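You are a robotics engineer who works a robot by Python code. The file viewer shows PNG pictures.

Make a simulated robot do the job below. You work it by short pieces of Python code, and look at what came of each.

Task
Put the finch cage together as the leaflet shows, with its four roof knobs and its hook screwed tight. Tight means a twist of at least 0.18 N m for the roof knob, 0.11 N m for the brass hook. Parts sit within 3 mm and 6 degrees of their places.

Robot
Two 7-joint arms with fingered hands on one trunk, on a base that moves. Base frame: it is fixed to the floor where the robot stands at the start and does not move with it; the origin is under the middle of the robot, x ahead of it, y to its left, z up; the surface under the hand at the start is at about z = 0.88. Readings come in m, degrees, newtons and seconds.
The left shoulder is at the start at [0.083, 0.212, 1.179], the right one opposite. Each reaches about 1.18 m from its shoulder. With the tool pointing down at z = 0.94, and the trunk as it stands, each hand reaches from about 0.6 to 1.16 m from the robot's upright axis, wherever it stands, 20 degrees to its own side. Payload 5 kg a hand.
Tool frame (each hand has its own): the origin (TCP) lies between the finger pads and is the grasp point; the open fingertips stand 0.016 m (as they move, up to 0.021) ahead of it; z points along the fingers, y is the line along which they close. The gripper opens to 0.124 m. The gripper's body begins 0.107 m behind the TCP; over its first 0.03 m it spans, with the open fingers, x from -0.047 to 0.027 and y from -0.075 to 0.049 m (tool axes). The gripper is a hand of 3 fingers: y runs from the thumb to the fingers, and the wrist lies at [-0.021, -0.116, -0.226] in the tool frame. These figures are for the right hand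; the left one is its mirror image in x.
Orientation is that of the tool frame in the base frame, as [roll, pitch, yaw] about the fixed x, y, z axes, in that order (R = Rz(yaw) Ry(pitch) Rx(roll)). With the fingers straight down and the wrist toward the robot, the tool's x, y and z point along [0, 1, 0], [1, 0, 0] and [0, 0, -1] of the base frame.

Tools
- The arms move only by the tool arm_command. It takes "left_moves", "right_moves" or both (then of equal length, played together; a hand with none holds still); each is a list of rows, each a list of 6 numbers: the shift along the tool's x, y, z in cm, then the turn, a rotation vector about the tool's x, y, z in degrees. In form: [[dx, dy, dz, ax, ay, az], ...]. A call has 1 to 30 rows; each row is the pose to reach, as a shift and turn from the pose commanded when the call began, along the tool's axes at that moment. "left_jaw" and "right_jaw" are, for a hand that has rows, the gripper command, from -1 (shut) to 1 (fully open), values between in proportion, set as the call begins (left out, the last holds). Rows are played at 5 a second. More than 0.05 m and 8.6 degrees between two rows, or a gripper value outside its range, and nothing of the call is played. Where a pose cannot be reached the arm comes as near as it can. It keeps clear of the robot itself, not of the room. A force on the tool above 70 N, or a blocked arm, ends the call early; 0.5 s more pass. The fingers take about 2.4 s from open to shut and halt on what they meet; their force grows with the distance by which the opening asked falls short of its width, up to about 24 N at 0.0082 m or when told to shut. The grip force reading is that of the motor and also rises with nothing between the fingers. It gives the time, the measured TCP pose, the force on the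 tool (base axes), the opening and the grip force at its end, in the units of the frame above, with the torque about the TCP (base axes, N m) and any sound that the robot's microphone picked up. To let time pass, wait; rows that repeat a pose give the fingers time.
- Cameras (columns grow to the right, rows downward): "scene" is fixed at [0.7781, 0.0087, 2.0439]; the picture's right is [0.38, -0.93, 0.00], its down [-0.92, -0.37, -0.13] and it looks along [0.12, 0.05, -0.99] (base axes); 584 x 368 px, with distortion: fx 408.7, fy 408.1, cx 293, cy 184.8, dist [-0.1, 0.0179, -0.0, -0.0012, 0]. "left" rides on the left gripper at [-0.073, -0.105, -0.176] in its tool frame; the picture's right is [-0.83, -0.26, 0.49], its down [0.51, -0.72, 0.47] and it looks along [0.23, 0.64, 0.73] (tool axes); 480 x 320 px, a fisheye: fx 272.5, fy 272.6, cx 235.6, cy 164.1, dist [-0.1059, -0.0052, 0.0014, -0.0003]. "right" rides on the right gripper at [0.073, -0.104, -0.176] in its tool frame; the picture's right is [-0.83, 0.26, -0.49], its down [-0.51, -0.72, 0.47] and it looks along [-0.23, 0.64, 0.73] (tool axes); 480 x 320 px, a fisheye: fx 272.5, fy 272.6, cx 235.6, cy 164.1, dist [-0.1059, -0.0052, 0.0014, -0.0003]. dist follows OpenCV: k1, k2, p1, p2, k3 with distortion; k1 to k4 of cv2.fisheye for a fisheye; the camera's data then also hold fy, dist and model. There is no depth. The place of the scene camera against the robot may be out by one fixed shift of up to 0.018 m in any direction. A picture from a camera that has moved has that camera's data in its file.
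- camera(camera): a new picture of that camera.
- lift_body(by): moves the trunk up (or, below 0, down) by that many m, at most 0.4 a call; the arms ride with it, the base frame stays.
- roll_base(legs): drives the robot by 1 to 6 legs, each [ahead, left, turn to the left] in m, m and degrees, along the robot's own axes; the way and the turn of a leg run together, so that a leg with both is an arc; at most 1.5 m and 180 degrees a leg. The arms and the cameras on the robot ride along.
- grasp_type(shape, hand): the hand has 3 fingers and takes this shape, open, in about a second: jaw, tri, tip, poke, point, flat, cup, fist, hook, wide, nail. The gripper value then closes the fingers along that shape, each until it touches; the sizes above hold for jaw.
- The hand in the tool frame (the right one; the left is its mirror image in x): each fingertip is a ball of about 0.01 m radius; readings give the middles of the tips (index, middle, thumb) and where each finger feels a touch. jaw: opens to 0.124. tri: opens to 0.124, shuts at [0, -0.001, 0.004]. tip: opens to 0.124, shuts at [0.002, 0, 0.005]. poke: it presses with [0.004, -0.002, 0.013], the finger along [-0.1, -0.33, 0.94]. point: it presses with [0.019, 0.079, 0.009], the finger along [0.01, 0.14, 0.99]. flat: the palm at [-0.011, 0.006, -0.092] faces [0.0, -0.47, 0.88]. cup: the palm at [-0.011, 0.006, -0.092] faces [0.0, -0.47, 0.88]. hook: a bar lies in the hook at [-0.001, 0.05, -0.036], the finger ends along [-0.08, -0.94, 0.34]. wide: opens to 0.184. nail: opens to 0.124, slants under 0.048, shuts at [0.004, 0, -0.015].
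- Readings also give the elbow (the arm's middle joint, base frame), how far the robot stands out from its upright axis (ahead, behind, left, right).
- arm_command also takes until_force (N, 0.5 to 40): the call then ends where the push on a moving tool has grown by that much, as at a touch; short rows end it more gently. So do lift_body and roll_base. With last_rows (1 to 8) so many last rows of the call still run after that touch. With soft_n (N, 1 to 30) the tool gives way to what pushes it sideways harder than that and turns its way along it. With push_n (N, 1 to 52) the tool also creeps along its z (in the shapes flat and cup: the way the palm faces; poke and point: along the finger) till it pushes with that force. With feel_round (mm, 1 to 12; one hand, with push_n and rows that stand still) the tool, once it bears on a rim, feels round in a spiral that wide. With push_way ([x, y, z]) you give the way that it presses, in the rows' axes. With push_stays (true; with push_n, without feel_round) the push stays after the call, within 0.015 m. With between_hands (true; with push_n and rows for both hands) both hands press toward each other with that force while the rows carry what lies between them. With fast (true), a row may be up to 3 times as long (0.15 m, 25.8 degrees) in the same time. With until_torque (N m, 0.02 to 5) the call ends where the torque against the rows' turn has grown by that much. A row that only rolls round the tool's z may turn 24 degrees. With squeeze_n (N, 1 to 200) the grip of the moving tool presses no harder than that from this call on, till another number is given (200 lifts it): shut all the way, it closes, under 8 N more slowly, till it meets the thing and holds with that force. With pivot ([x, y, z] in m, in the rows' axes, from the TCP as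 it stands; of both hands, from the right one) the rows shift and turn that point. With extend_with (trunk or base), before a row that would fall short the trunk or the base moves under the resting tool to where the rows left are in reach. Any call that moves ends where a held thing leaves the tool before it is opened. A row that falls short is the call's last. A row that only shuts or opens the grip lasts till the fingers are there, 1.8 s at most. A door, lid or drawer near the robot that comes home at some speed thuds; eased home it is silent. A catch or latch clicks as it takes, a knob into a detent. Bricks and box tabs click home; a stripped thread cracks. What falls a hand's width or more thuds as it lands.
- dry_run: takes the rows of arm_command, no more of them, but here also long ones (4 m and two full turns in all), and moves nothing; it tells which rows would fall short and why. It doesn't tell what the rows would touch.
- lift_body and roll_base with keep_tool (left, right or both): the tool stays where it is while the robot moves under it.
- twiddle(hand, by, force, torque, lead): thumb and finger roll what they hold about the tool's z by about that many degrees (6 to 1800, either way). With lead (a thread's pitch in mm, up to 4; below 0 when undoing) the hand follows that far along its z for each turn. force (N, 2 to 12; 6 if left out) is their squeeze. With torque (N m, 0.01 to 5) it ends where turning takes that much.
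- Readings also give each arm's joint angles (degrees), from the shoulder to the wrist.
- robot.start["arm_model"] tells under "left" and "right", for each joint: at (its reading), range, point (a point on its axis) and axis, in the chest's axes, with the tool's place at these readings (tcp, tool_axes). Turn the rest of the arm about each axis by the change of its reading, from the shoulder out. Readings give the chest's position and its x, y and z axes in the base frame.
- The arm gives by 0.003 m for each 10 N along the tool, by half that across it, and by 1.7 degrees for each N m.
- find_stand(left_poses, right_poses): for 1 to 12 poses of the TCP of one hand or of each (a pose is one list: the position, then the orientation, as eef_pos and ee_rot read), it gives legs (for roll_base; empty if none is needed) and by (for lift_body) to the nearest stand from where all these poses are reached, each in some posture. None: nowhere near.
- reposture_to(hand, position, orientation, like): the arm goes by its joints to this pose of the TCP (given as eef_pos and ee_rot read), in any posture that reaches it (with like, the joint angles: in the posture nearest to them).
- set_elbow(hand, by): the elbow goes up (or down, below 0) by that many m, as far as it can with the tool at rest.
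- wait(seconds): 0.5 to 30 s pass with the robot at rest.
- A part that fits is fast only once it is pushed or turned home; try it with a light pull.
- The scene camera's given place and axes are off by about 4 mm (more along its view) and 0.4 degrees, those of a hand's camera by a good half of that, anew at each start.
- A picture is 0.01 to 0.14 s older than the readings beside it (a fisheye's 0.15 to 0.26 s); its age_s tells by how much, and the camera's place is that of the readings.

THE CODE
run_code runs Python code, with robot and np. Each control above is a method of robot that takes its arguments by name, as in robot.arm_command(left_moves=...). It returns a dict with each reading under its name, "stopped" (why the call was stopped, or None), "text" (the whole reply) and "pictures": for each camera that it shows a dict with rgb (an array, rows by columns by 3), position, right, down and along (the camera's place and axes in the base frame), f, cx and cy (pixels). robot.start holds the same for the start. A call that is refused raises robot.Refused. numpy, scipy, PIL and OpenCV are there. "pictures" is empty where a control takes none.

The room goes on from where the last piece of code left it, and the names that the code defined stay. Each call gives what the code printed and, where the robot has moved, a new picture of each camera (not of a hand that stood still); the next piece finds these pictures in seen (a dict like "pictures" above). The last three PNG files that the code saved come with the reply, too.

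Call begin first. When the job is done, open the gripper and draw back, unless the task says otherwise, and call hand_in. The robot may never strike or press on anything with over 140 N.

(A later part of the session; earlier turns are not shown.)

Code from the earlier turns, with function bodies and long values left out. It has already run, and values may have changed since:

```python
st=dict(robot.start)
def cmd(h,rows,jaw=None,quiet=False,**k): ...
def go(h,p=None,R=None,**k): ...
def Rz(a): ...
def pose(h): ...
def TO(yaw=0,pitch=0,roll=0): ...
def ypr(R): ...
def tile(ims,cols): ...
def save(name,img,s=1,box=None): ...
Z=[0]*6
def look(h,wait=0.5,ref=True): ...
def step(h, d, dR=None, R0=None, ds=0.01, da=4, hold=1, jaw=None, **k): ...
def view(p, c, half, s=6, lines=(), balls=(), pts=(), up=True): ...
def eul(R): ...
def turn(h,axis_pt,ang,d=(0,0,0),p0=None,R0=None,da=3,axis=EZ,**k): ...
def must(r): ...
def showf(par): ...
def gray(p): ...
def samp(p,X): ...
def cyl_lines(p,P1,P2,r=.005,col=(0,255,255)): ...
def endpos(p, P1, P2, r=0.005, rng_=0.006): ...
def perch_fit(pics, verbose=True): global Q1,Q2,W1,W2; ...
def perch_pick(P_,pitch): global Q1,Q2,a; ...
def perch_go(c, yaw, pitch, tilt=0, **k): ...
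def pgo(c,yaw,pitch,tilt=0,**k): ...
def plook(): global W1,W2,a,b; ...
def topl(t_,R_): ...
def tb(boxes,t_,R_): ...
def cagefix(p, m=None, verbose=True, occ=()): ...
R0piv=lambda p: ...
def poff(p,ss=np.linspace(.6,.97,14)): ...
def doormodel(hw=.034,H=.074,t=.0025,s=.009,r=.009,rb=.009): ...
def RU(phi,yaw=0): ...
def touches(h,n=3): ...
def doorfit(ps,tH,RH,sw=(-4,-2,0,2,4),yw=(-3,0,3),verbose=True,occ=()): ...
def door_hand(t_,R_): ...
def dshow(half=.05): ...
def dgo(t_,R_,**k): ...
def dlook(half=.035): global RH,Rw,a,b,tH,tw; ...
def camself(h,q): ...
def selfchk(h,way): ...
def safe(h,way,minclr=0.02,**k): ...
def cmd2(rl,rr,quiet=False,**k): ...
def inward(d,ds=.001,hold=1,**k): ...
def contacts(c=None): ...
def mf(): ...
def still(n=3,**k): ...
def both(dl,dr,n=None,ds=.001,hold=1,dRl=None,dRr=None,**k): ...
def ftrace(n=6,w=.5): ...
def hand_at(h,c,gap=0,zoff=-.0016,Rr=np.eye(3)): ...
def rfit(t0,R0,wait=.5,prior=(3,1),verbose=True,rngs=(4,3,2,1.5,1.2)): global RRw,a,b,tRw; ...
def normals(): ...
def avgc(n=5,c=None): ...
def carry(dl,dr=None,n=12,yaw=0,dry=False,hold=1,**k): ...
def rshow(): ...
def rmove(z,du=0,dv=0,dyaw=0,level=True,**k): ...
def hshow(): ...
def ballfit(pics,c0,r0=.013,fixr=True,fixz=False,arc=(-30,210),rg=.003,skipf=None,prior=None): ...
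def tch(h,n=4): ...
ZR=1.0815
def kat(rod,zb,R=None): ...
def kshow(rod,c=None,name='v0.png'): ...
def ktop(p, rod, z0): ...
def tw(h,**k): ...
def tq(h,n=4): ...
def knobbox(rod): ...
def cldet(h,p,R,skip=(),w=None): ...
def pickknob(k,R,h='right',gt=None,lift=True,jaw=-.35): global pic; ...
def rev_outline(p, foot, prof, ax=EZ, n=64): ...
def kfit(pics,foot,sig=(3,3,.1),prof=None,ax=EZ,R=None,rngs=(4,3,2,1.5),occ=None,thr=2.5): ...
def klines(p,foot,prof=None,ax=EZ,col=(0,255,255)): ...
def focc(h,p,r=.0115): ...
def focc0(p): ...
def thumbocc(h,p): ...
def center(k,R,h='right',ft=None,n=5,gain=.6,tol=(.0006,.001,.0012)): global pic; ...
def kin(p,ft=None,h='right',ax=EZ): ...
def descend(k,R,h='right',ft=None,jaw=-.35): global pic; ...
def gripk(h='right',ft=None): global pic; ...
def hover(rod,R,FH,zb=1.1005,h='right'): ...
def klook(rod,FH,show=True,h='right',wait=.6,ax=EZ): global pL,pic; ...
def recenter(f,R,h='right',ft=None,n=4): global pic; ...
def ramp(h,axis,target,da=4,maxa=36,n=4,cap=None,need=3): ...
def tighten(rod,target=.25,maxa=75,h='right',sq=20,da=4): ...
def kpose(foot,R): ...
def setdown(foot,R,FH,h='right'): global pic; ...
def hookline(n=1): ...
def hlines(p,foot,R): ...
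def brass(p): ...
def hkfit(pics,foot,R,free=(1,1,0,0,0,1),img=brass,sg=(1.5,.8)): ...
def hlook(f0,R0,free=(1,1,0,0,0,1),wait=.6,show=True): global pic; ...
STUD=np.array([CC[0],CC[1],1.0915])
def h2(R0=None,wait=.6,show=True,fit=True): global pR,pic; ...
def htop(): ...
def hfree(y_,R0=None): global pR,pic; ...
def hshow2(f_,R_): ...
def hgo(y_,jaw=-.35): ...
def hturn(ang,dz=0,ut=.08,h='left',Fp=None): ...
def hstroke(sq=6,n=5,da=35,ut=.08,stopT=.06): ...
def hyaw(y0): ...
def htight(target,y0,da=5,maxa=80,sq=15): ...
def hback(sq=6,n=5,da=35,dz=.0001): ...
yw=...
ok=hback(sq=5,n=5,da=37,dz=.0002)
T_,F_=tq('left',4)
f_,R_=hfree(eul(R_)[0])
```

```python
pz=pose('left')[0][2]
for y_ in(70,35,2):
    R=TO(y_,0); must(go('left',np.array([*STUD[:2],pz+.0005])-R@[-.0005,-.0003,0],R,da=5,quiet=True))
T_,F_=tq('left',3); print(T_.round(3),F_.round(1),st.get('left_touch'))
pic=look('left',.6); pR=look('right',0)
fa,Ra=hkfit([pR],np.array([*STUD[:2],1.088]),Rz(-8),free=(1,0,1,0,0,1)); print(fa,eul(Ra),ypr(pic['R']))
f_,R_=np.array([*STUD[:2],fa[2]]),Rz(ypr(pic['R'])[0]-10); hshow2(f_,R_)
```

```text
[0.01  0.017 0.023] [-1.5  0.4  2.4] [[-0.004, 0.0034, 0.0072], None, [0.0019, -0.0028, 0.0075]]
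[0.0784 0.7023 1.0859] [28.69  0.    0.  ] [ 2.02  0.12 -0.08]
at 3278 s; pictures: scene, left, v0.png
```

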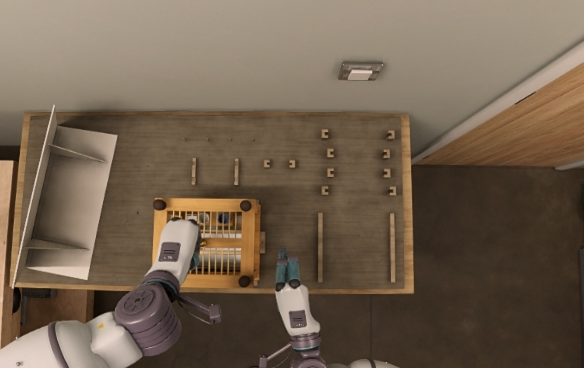

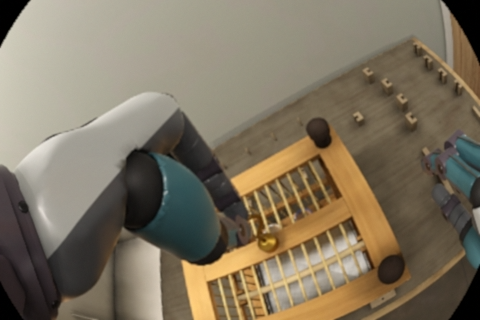

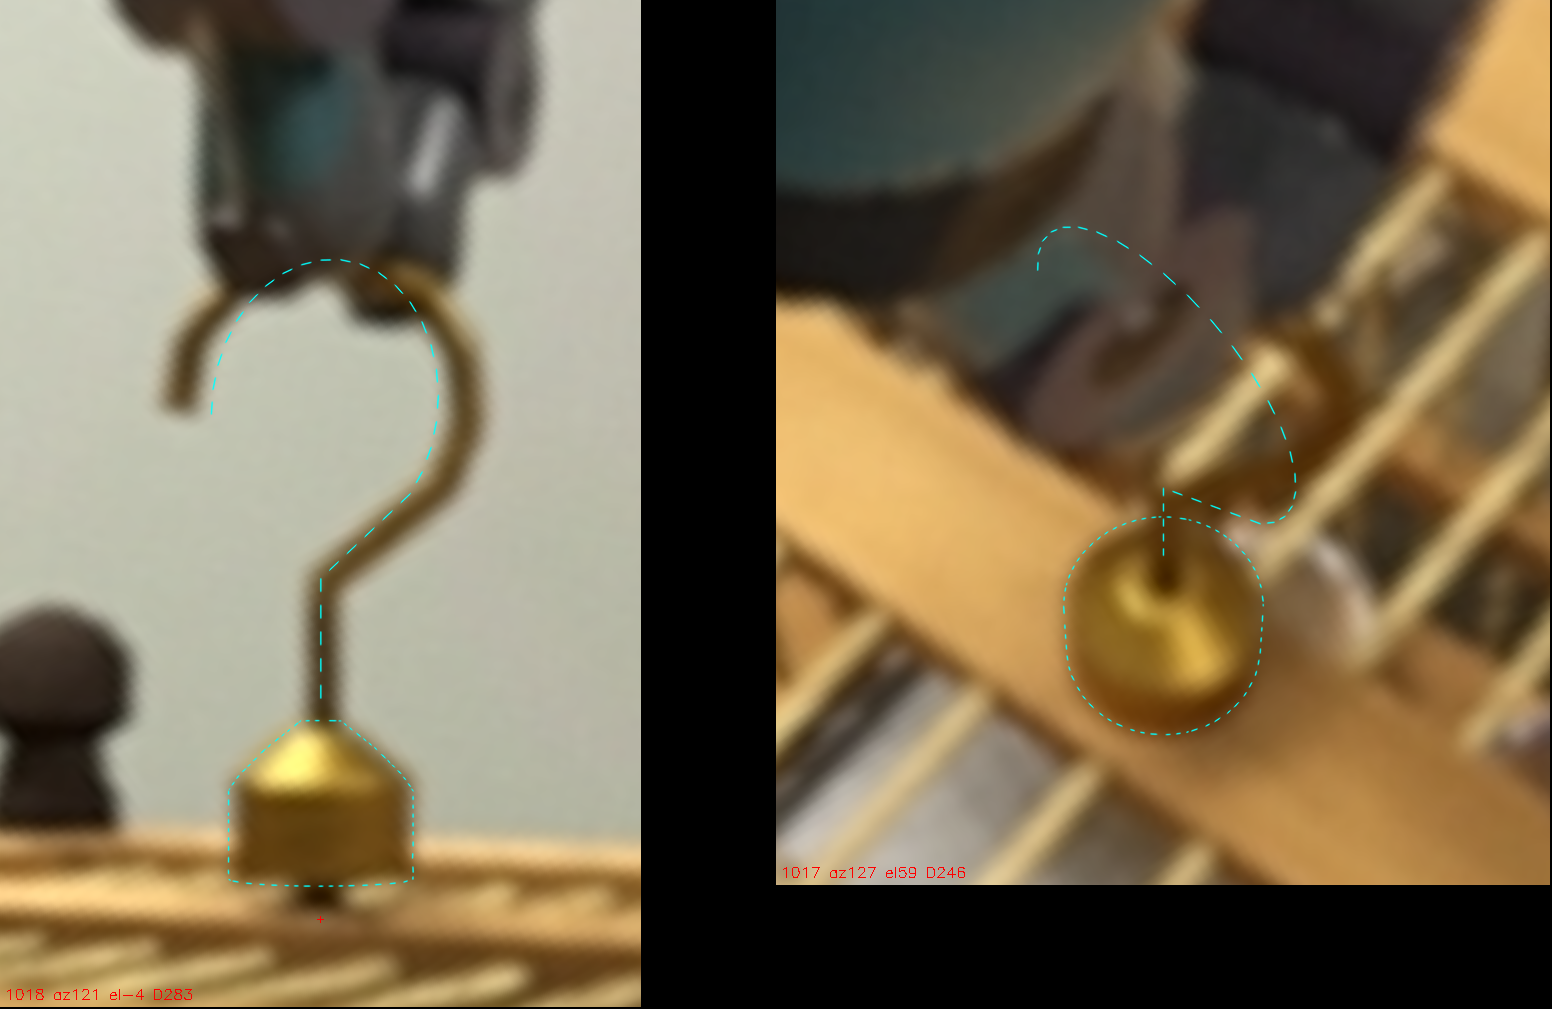

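```python
ZH=1.0842
hgo(35); y=hyaw(25); print('ring',y)
ok=hback(sq=5,n=2,da=35,dz=.0002)
f_,R_=hfree(90); print(ok,f_,eul(R_))
r=step('left',[0,0,.0025],ds=.0005,until_force=2.0); T_,F_=tq('left',4); print(T_.round(3),F_.round(1),st.get('left_touch'))
f_,R_=hfree(eul(R_)[0]); print(f_,eul(R_)); hshow2(f_,R_)
```

```text
ring 41.5
closed [-0.016  0.013  0.   ] [ 1.2 -2.   0.2] [[-0.0023, 0.0019, 0.0017], None, [-0.001, -0.0022, 0.001]]
yaw 70.28 p [ 0.1 -0.8  5.8] Tz 0.013 F [0.  0.3 0.3] [[-4.0, 3.2, 0.2], [-1.4, -0.3, -0.2]] 5.4 None
yaw 105.08 p [ 1.1 -1.7  6.8] Tz 0.0 F [-0.3  0.2 -0.3] [[-3.3, 2.6, -1.7], [-2.0, -0.5, -3.1]] 4.7 None
True [0.0771 0.7023 1.0924] [89.46  0.    0.  ]
t=3296.0 stop=None l p=[0.0771 0.7007 1.1597] ypr=[105.08  -0.6   -0.1 ] F=[ 0.1  0.5 -1. ] T=[-0.04 -0.05  0.02] w=0.0009 g=5.5 left_touch: [[-0.0023, 0.0027, -0.0021], -, [-0.0024, 0.0005, -0.0036]]
[0.015 0.018 0.   ] [-0.3 -0.2 -0.6] [[-0.0036, 0.0028, -0.0026], None, [-0.0019, 0.0, -0.0025]]
[0.076  0.7023 1.0949] [88.12  0.    0.  ]
at 3298 s; pictures: scene, left, v0.png
```

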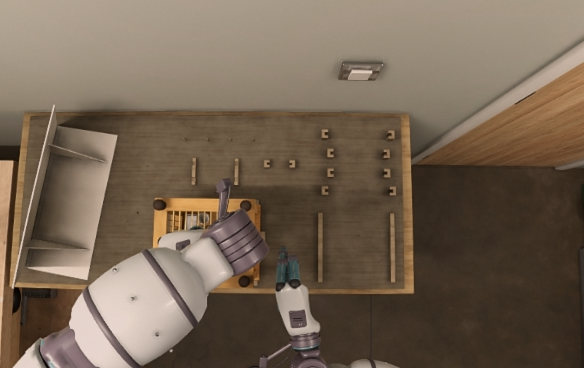

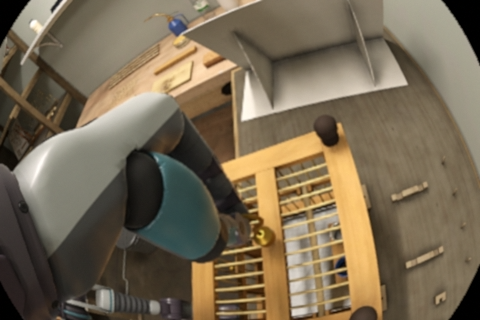

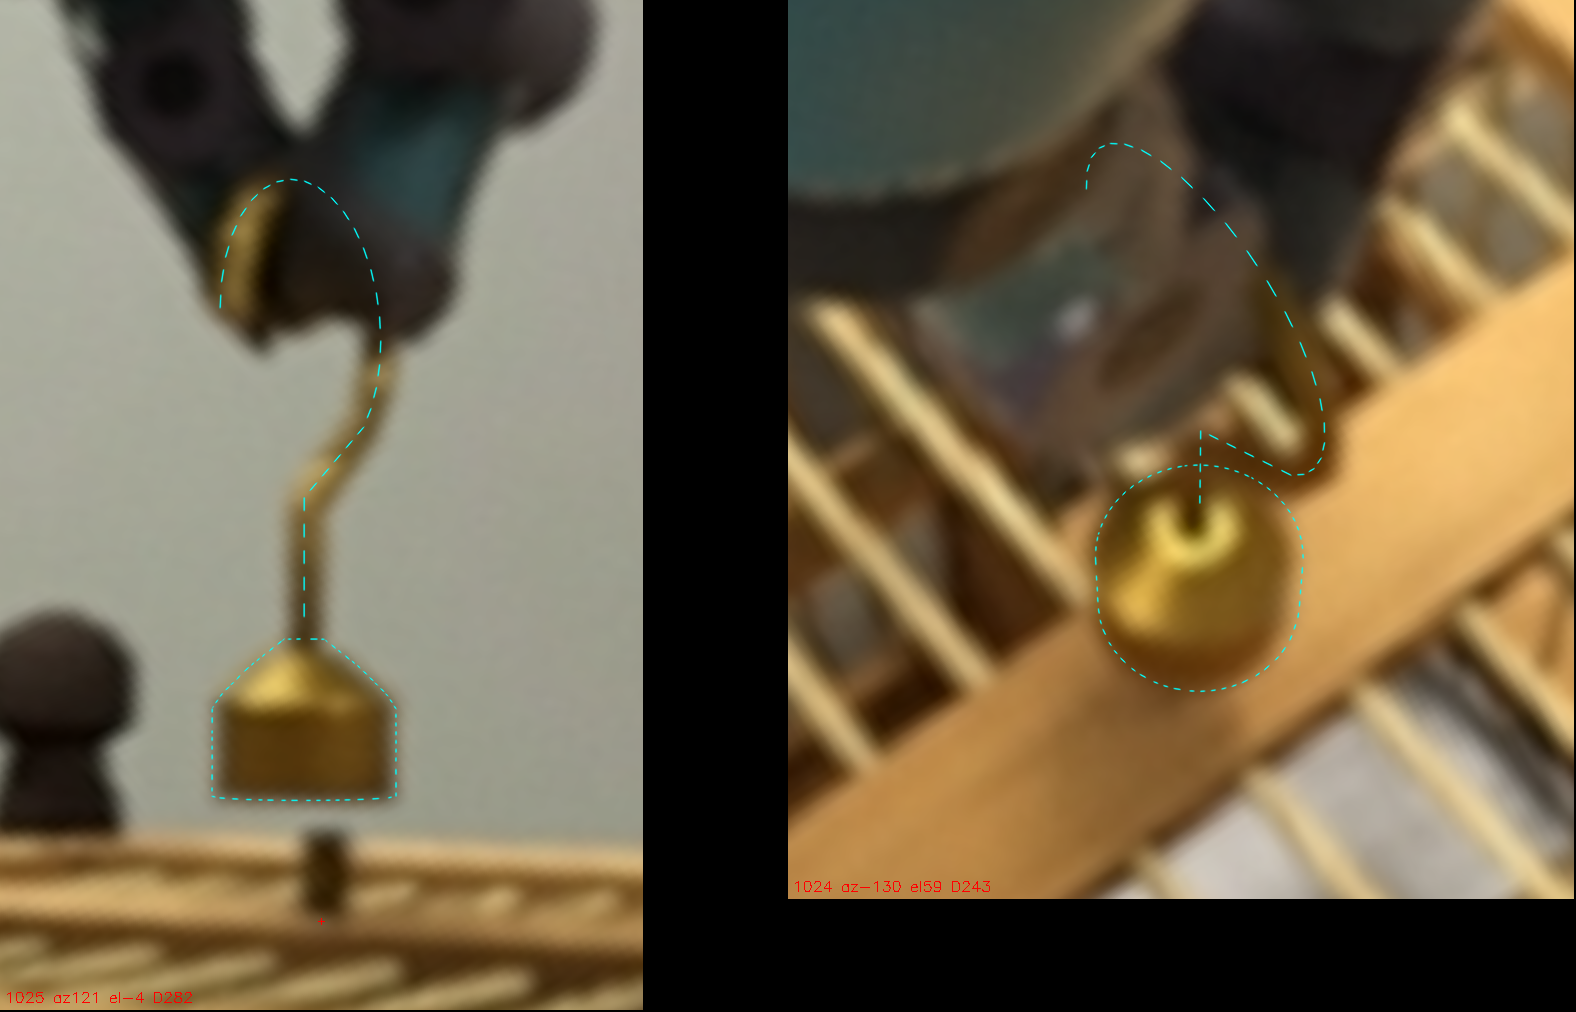

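```python
pz=pose('left')[0][2]+.003
must(step('left',[0,0,.003],ds=.001,quiet=True))
for y_ in(70,35,8):
    R=TO(y_,0); must(go('left',np.array([*STUD[:2],pz])-R@[-.0015,0,0],R,da=4,quiet=True))
T_,F_=tq('left',3); print(T_.round(3),F_.round(1),st.get('left_touch'),st['left_gripper_width'])
def h3(y0,z0):
    global pic,pR
    pic=look('left',.6); pR=look('right',0)
    fa,Ra=hkfit([pR],np.array([*STUD[:2],z0]),Rz(y0),free=(1,0,1,0,0,1))
    fb,Rb=hkfit([pic,pR],fa,Ra,free=(1,1,1,0,0,1)); print('right only',((fa-STUD)*1000).round(1),eul(Ra),'both',((fb-STUD)*1000).round(1),eul(Rb),'hand',ypr(pic['R']),((pic['p']-STUD)*1000).round(1),st.get('left_touch'))
    save('v0.png',tile([view(pR,STUD+[0,0,.035],(.035,.055),9.5,hlines(pR,fb,Rb),pts=[STUD,fb]),view(pic,STUD+[0,0,.02],(.035,.04),10,hlines(pic,fb,Rb),pts=[STUD,fb,[*STUD[:2],ZR]])],2)); return fb,Rb
f_,R_=h3(-9,1.098)
```

```text
[ 0.012 -0.015  0.003] [-0.2 -0.2 -0.3] [[-0.0028, 0.0023, -0.0022], None, [-0.0029, 0.0006, -0.0027]] 0.0009
right only [1.7 0.  5.3] [-11.52   0.     0.  ] both [0.2 2.4 5.6] [-8.88  0.    0.  ] hand [ 7.9   0.48 -0.42] [-1.7  0.8 69.5] [[-0.0035, 0.0031, -0.0021], None, [-0.0023, -0.0007, -0.0034]]
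at 3307 s; pictures: scene, left, v0.png
```

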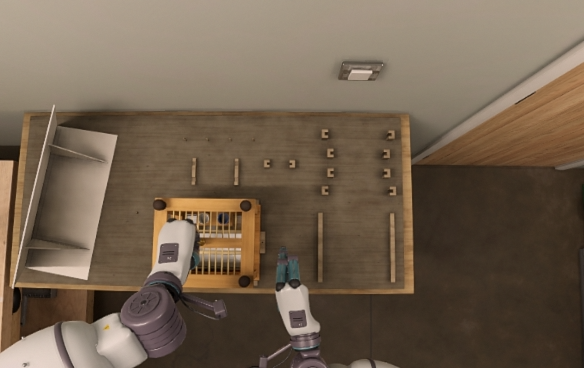

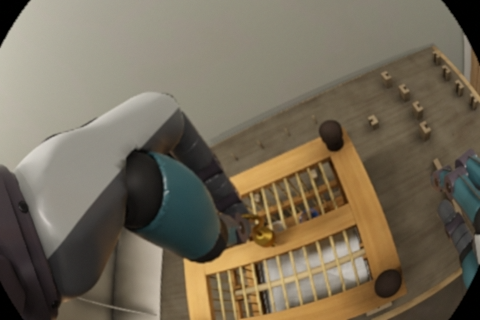

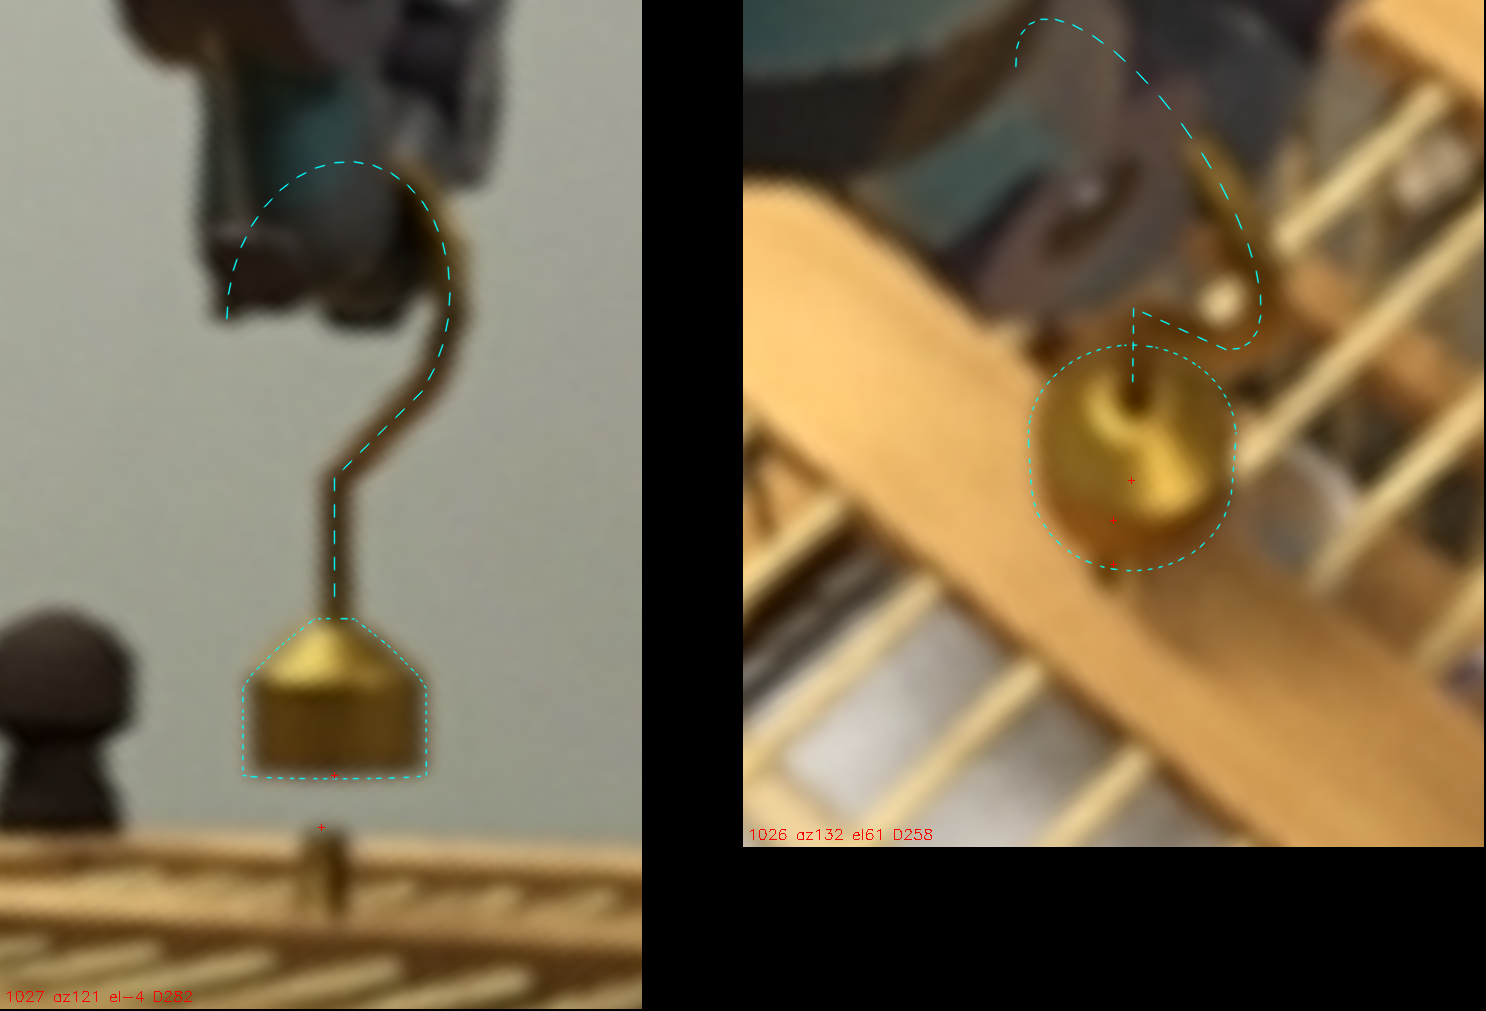

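```python
must(step('left',[-.0001,-.002,-.003],ds=.001,quiet=True)); f_,R_=h3(-9,1.0945)
```

```text
right only [0.3 0.  2.9] [-9.56  0.    0.  ] both [-0.2  0.5  2.8] [-9.34  0.    0.  ] hand [ 7.96  0.5  -0.48] [-2.1 -1.4 67.3] [[-0.0038, 0.0029, -0.0014], None, [-0.0017, -0.0001, -0.0032]]
at 3308 s; pictures: scene, v0.png
```

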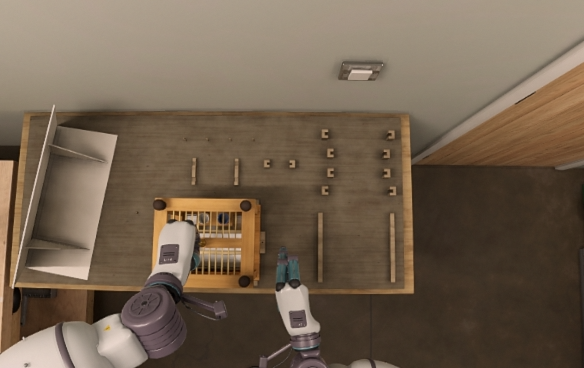

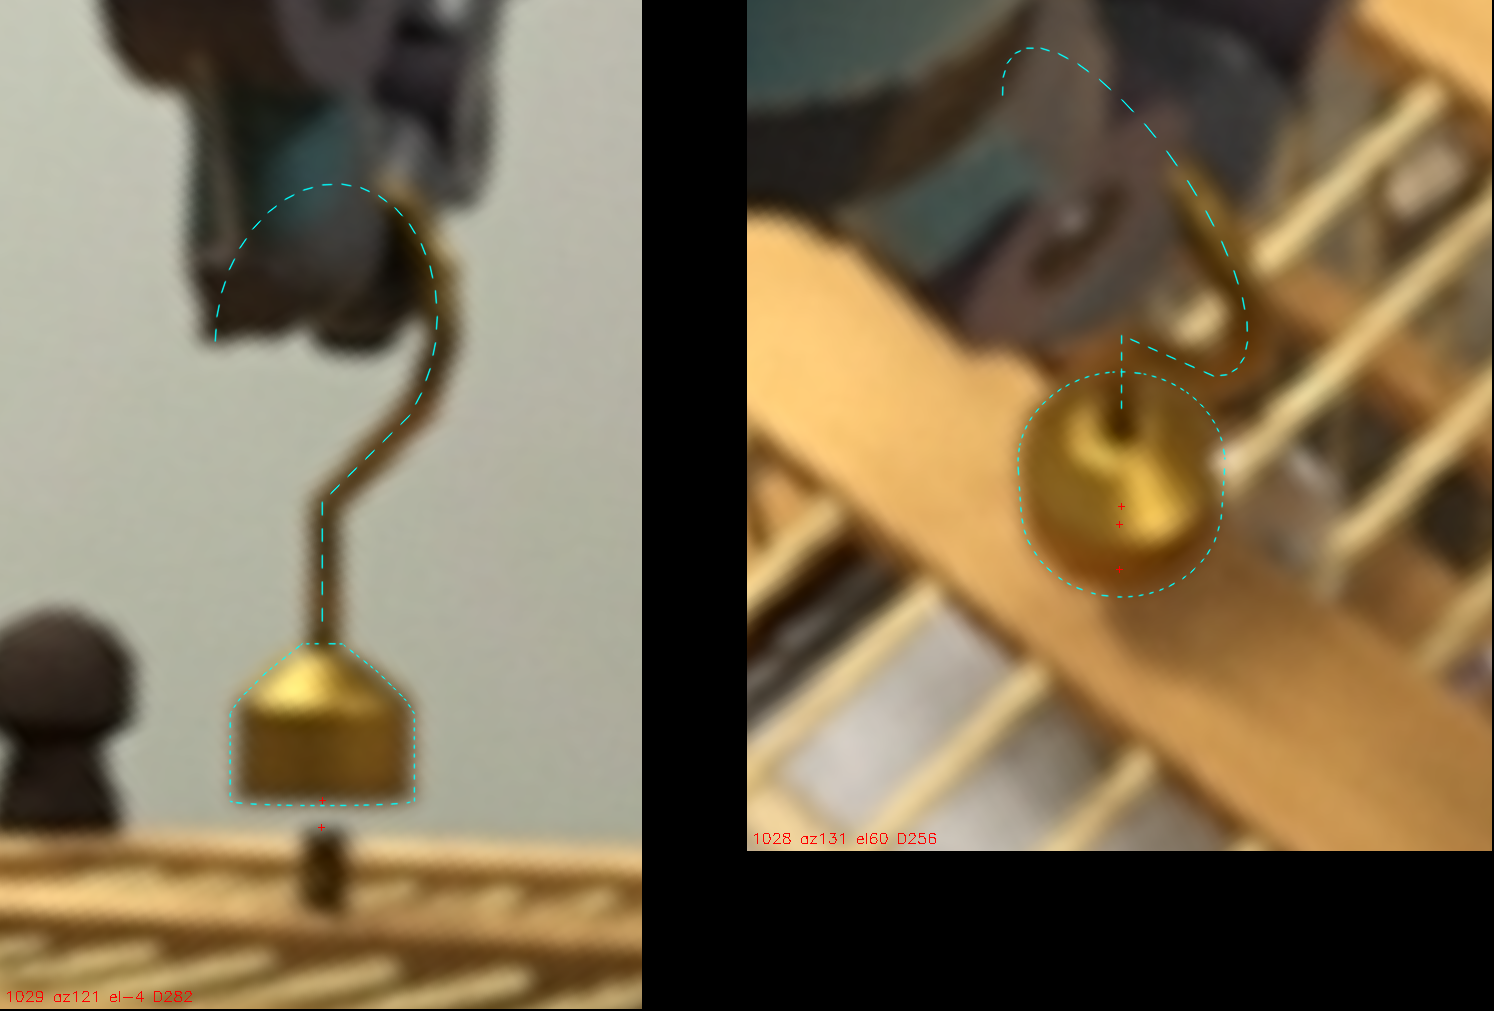

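```python
r=step('left',[.0002,-.0003,-.009],ds=.0007,until_force=1.8); T_,F_=tq('left',3); print(T_.round(3),F_.round(1)); f_,R_=h3(-9,1.0865)
```

```text
t=3311.4 stop=None l p=[0.0771 0.7007 1.1495] ypr=[ 7.98  0.5  -0.4 ] F=[ 0.1  0.3 -1.2] T=[ 0.01 -0.01 -0.02] w=0.0009 g=5.1 left_touch: [[-0.0033, 0.0027, -0.0027], -, [-0.0023, 0.0002, -0.0035]]
[0.006 0.005 0.007] [ 0.2 -1.1 -0.7]
right only [ 0.5  0.  -6. ] [-9.72  0.    0.  ] both [ 0.7 -0.4 -6. ] [-7.93  0.    0.  ] hand [ 7.97  0.43 -0.4 ] [-1.4 -1.2 57.3] [[-0.0034, 0.0025, -0.0035], None, [-0.001, -0.0004, -0.0028]]
at 3313 s; pictures: scene, left, v0.png
```

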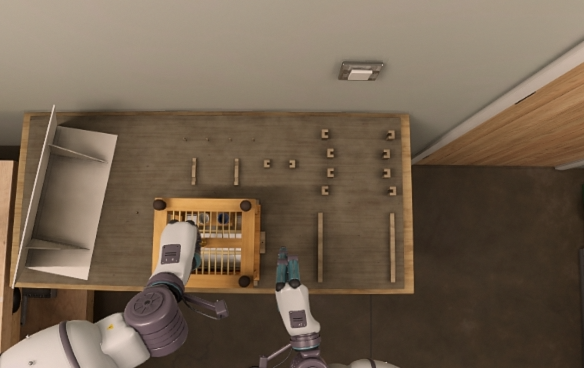

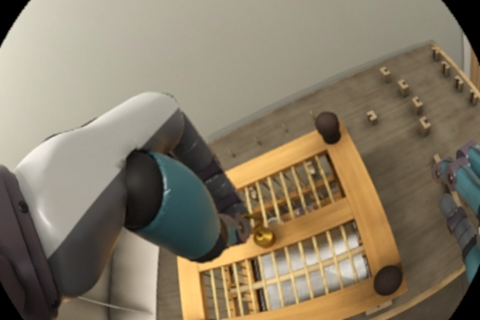

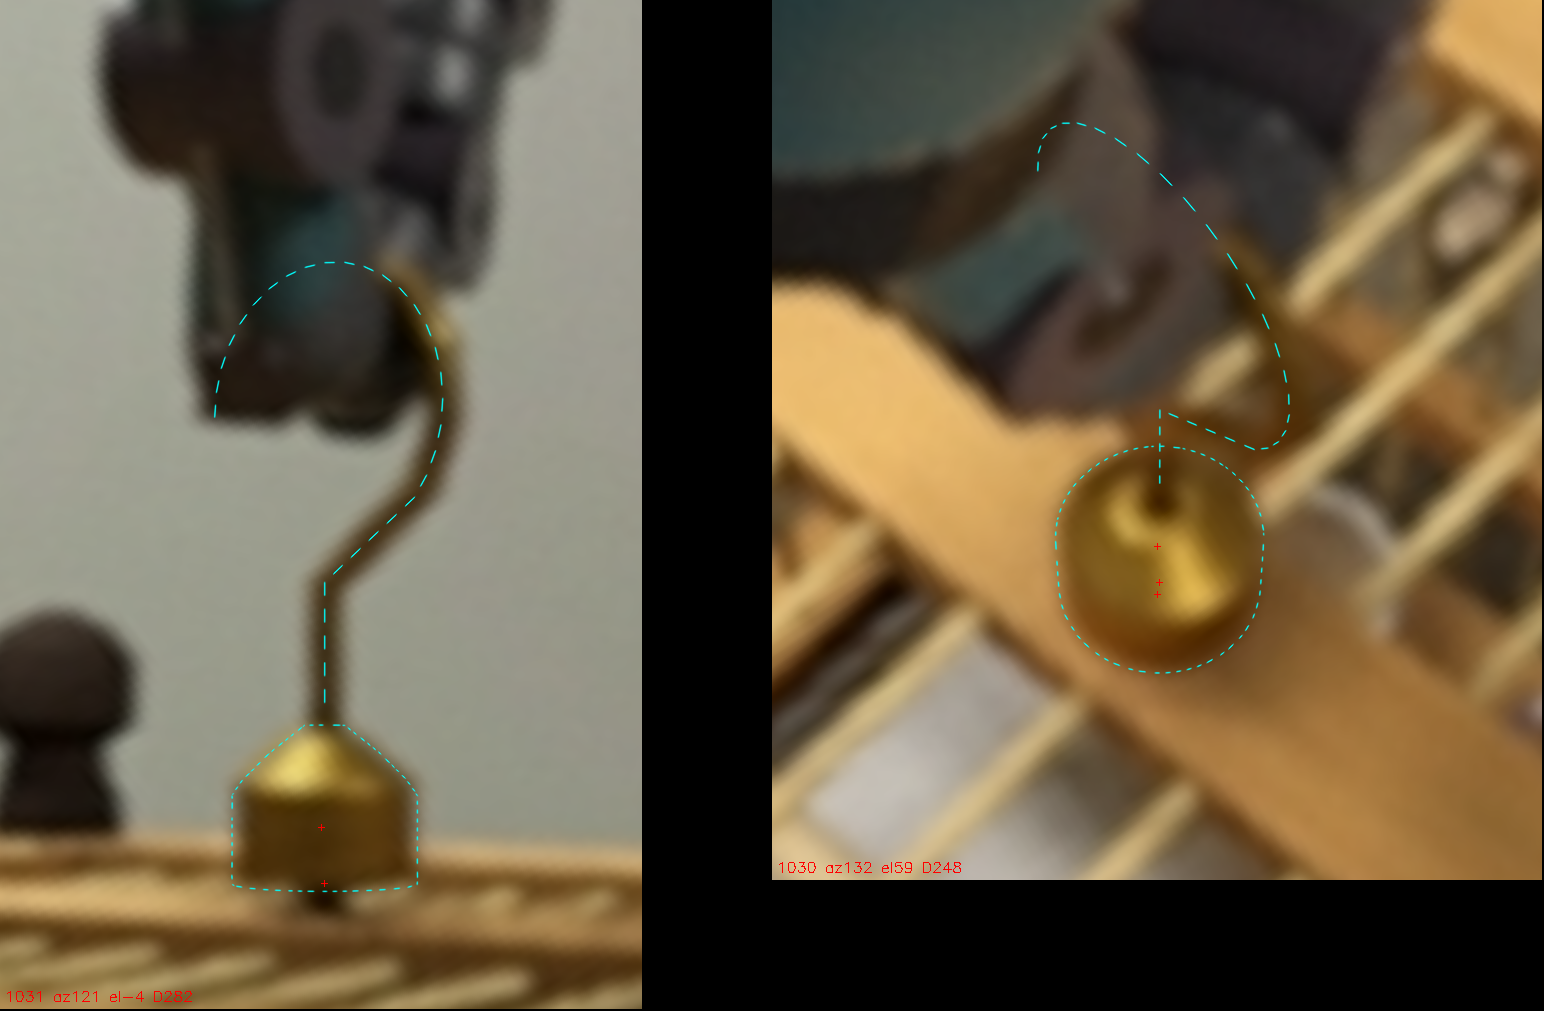

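```python
for i in range(3):
    r=turn('left',np.array([*STUD[:2],1.15]),-29.3,d=(0,0,-.0002),da=5,until_torque=.08,quiet=True); T_,F_=tq('left',3); print(ypr(pose('left')[1])[0],T_.round(3),F_.round(1),st.get('left_touch'),r['stopped'])
    if r['stopped'] or np.linalg.norm(F_)>5: break
cmd('left',[Z]*3,jaw=-.35,quiet=True); f_,R_=hfree(-80); yw=eul(R_)[0]; print(f_,eul(R_)); hshow2(f_,R_)
```

```text
-21.32 [0.016 0.004 0.01 ] [ 0.   0.8 -0.3] [[-0.007, 0.0055, -0.003], None, [0.0026, -0.0018, -0.0026]] None
-50.62 [-0.02  -0.006  0.033] [ 0.4  1.6 -2.6] [[-0.0071, 0.0053, -0.003], None, [0.0022, -0.0011, -0.0032]] None
-79.92 [-0.006  0.02   0.017] [ 0.7  0.9 -1.3] [[-0.0047, 0.0037, -0.0042], None, [0.001, -0.0013, -0.0044]] None
[0.0788 0.7023 1.0855] [-73.22   0.     0.  ]
at 3325 s; pictures: scene, left, v0.png
```

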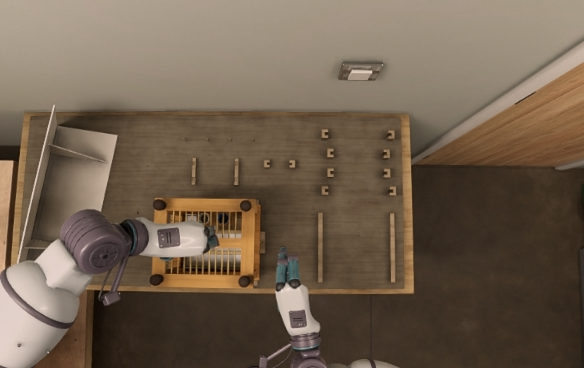

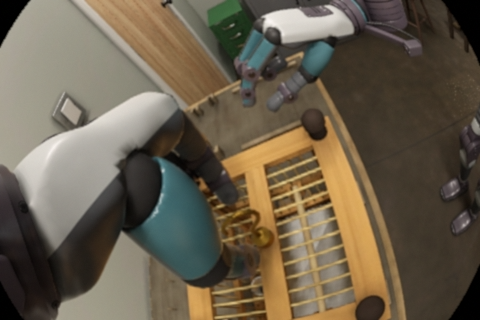

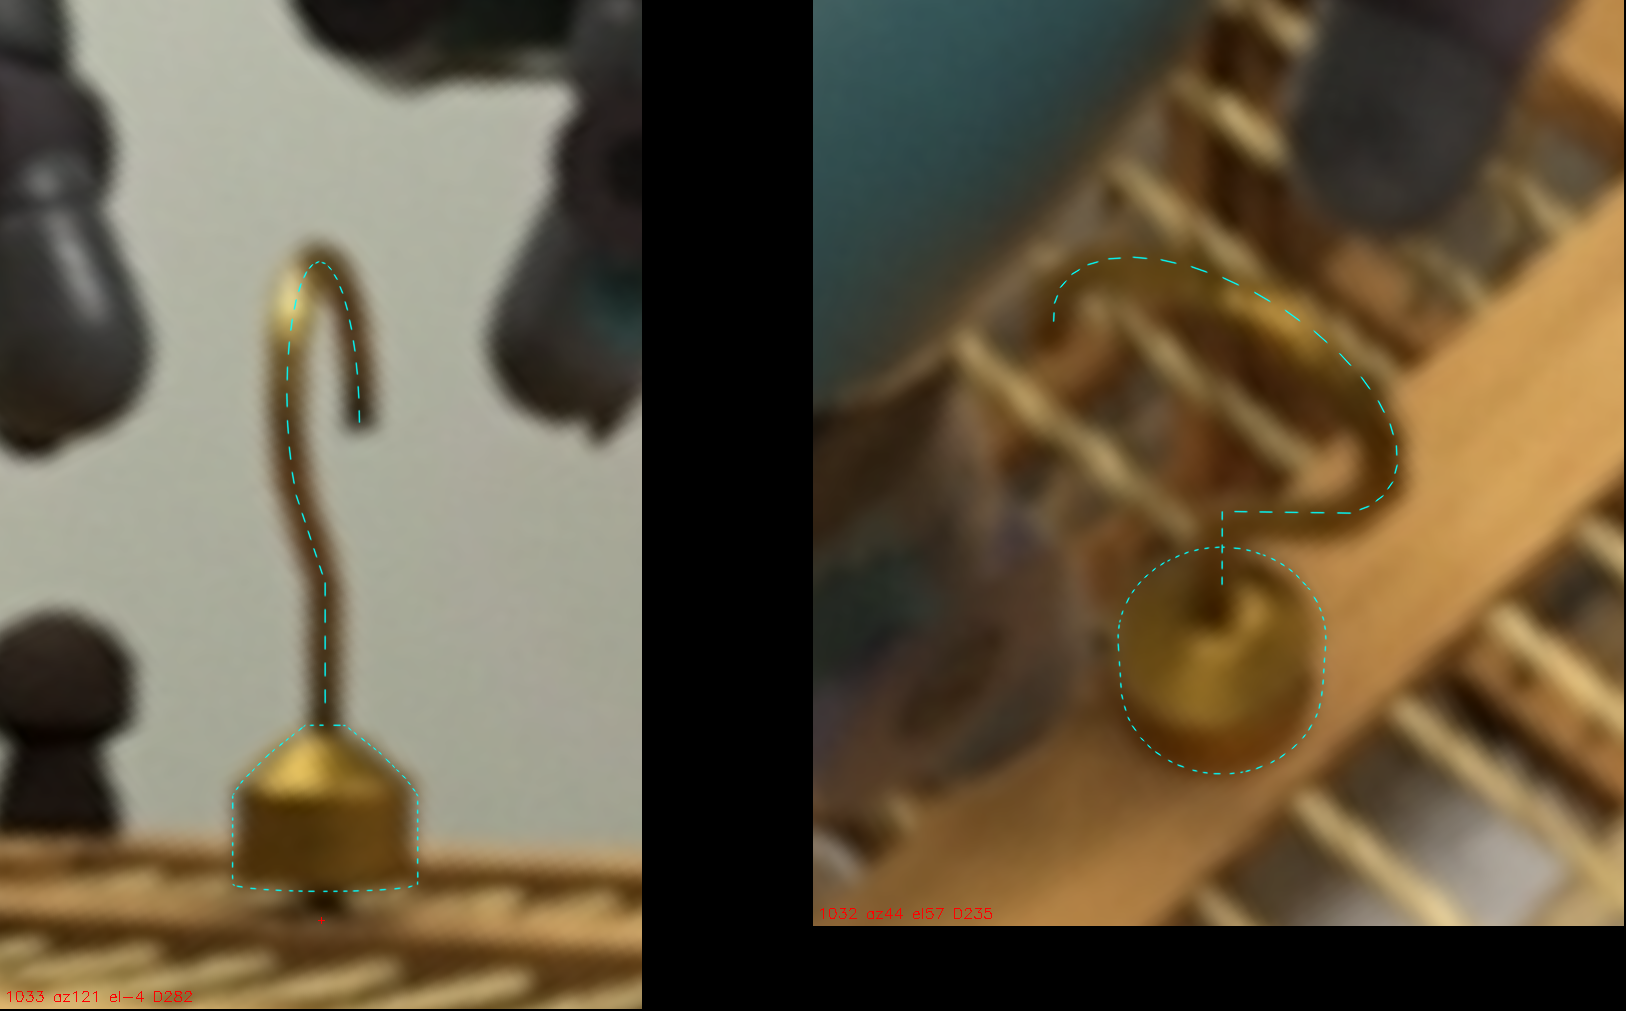

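```python
import io,contextlib
for s_ in range(5):
    ZH=1.0843-.0005*s_
    buf=io.StringIO()
    with contextlib.redirect_stdout(buf): hgo(95); ok=hstroke(stopT=.065)
    L_=buf.getvalue().strip().split('\n'); print([l.split('Tz')[1].split()[0] for l in L_ if 'Tz' in l],L_[-1] if not ok else '')
    if not ok: break
    cmd('left',[Z]*3,jaw=-.35,quiet=True); f_,R_=hfree(yw-180); yw=eul(R_)[0]; print(ok,f_,eul(R_))
if not ok:
    f_,R_=hfree(ypr(pose('left')[1])[0]+(15 if abs((yw-95+180)%360-180)<90 else 195)); print(f_,eul(R_))
hshow2(f_,R_)
```

```text
['0.023', '0.027', '0.023', '0.01', '0.01'] 
True [0.0786 0.7023 1.0845] [107.65   0.     0.  ]
['0.033', '0.013', '0.017', '0.023', '0.003'] 
True [0.0785 0.7023 1.0839] [-66.39   0.     0.  ]
['0.003', '0.02', '0.02', '0.013', '0.033'] 
True [0.0787 0.7023 1.0837] [102.77   0.     0.  ]
['0.04', '0.017', '0.0', '0.027', '0.02'] 
True [0.0789 0.7023 1.0831] [-77.82   0.     0.  ]
['0.027', '0.0', '0.063', '0.01', '0.047'] 
True [0.0789 0.7023 1.083 ] [104.48   0.     0.  ]
at 3478 s; pictures: scene, left, v0.png
```

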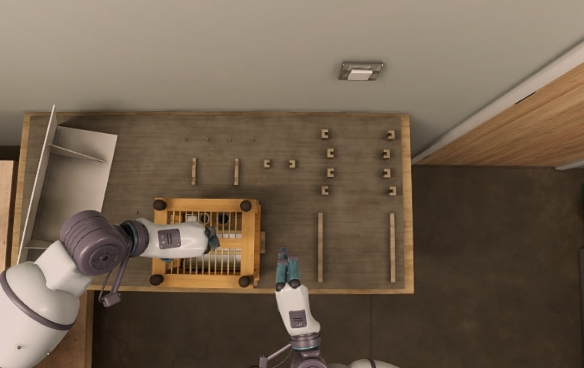

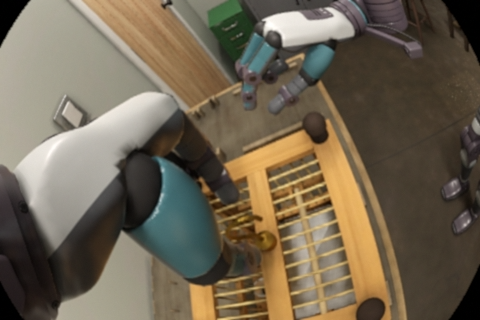

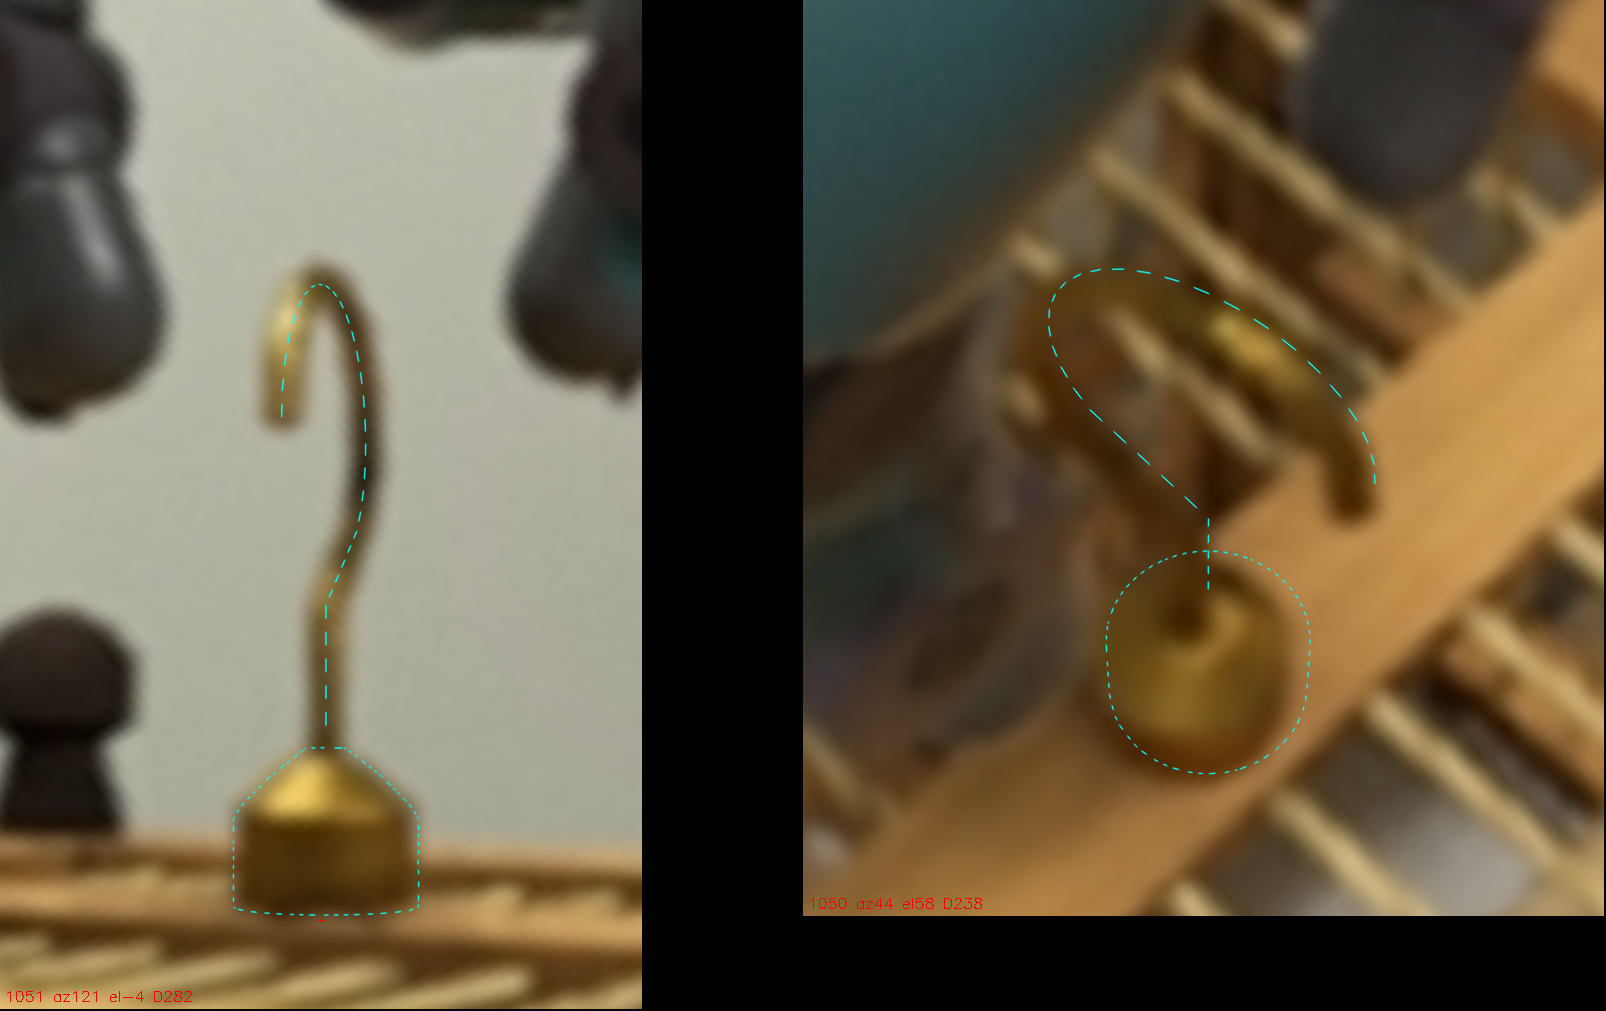

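```python
ZH=1.0815
hgo(95); ok=hstroke(n=9,da=15,stopT=.06)
y=hyaw(ypr(pose('left')[1])[0]+20); print(ok,y)
cmd('left',[Z]*3,jaw=-.35,quiet=True)
def hyaw2(y0):
    global pic,pR
    pic=look('left',.6); pR=look('right',0); fa,Ra=hkfit([pR],np.array([*STUD[:2],1.0825]),Rz(y0),free=(1,0,1,0,0,1))
    fb,Rb=hkfit([pic],np.array([*STUD[:2],1.082]),Ra); print('ring by right cam',eul(Ra)[0],'by left cam',eul(Rb)[0],fa,fb); hshow2(fa,Ra); return eul(Ra)[0]
y=hyaw2(y)
```

```text
closed [-0.018 -0.018  0.007] [-0.  -0.7  0.1] [[-0.004, 0.0032, 0.0015], None, [0.0008, -0.0019, 0.0019]]
yaw 80.08 p [ 1.6 -2.8  3.5] Tz 0.0 F [ 0.3 -0.7 -1.6] [[-4.1, 2.9, 3.1], [0.6, -2.2, 2.4]] 5.9 None
yaw 65.38 p [ 1.4 -1.1  2.3] Tz 0.0 F [-0.7 -1.2 -0.2] [[-4.2, 3.3, 2.9], [1.4, -1.7, 1.9]] 6.2 None
yaw 50.08 p [ 1.  -1.1  2.1] Tz 0.027 F [-0.4 -0.7  0.4] [[-3.7, 2.5, 2.3], [0.9, -1.6, 1.9]] 5.9 None
yaw 35.18 p [ 0.3 -1.9  3.4] Tz 0.023 F [ 0.2 -0.1  0.2] [[-4.5, 3.9, 3.0], [1.1, -1.2, 2.2]] 5.9 None
yaw 20.28 p [ 0.5 -1.7  3.1] Tz 0.013 F [-0.9  0.  -0.5] [[-3.8, 2.4, 2.6], [0.7, -2.1, 1.6]] 6.1 None
yaw 5.08 p [-0.3 -0.9  1.1] Tz 0.053 F [-3.4  0.7 -0.1] [[-5.3, 4.2, 3.4], [2.6, -2.4, 1.8]] 5.7 None
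yaw -9.72 p [-0.9 -1.   2.8] Tz 0.07 F [-1.2  1.   0.2] [[-6.6, 5.1, 4.5], [2.7, -4.2, 3.0]] 5.9 None
False 15.1
ring by right cam 10.23 by left cam 15.28 [0.079  0.7023 1.0827] [0.079  0.7015 1.082 ]
at 3509 s; pictures: scene, left, v0.png
```

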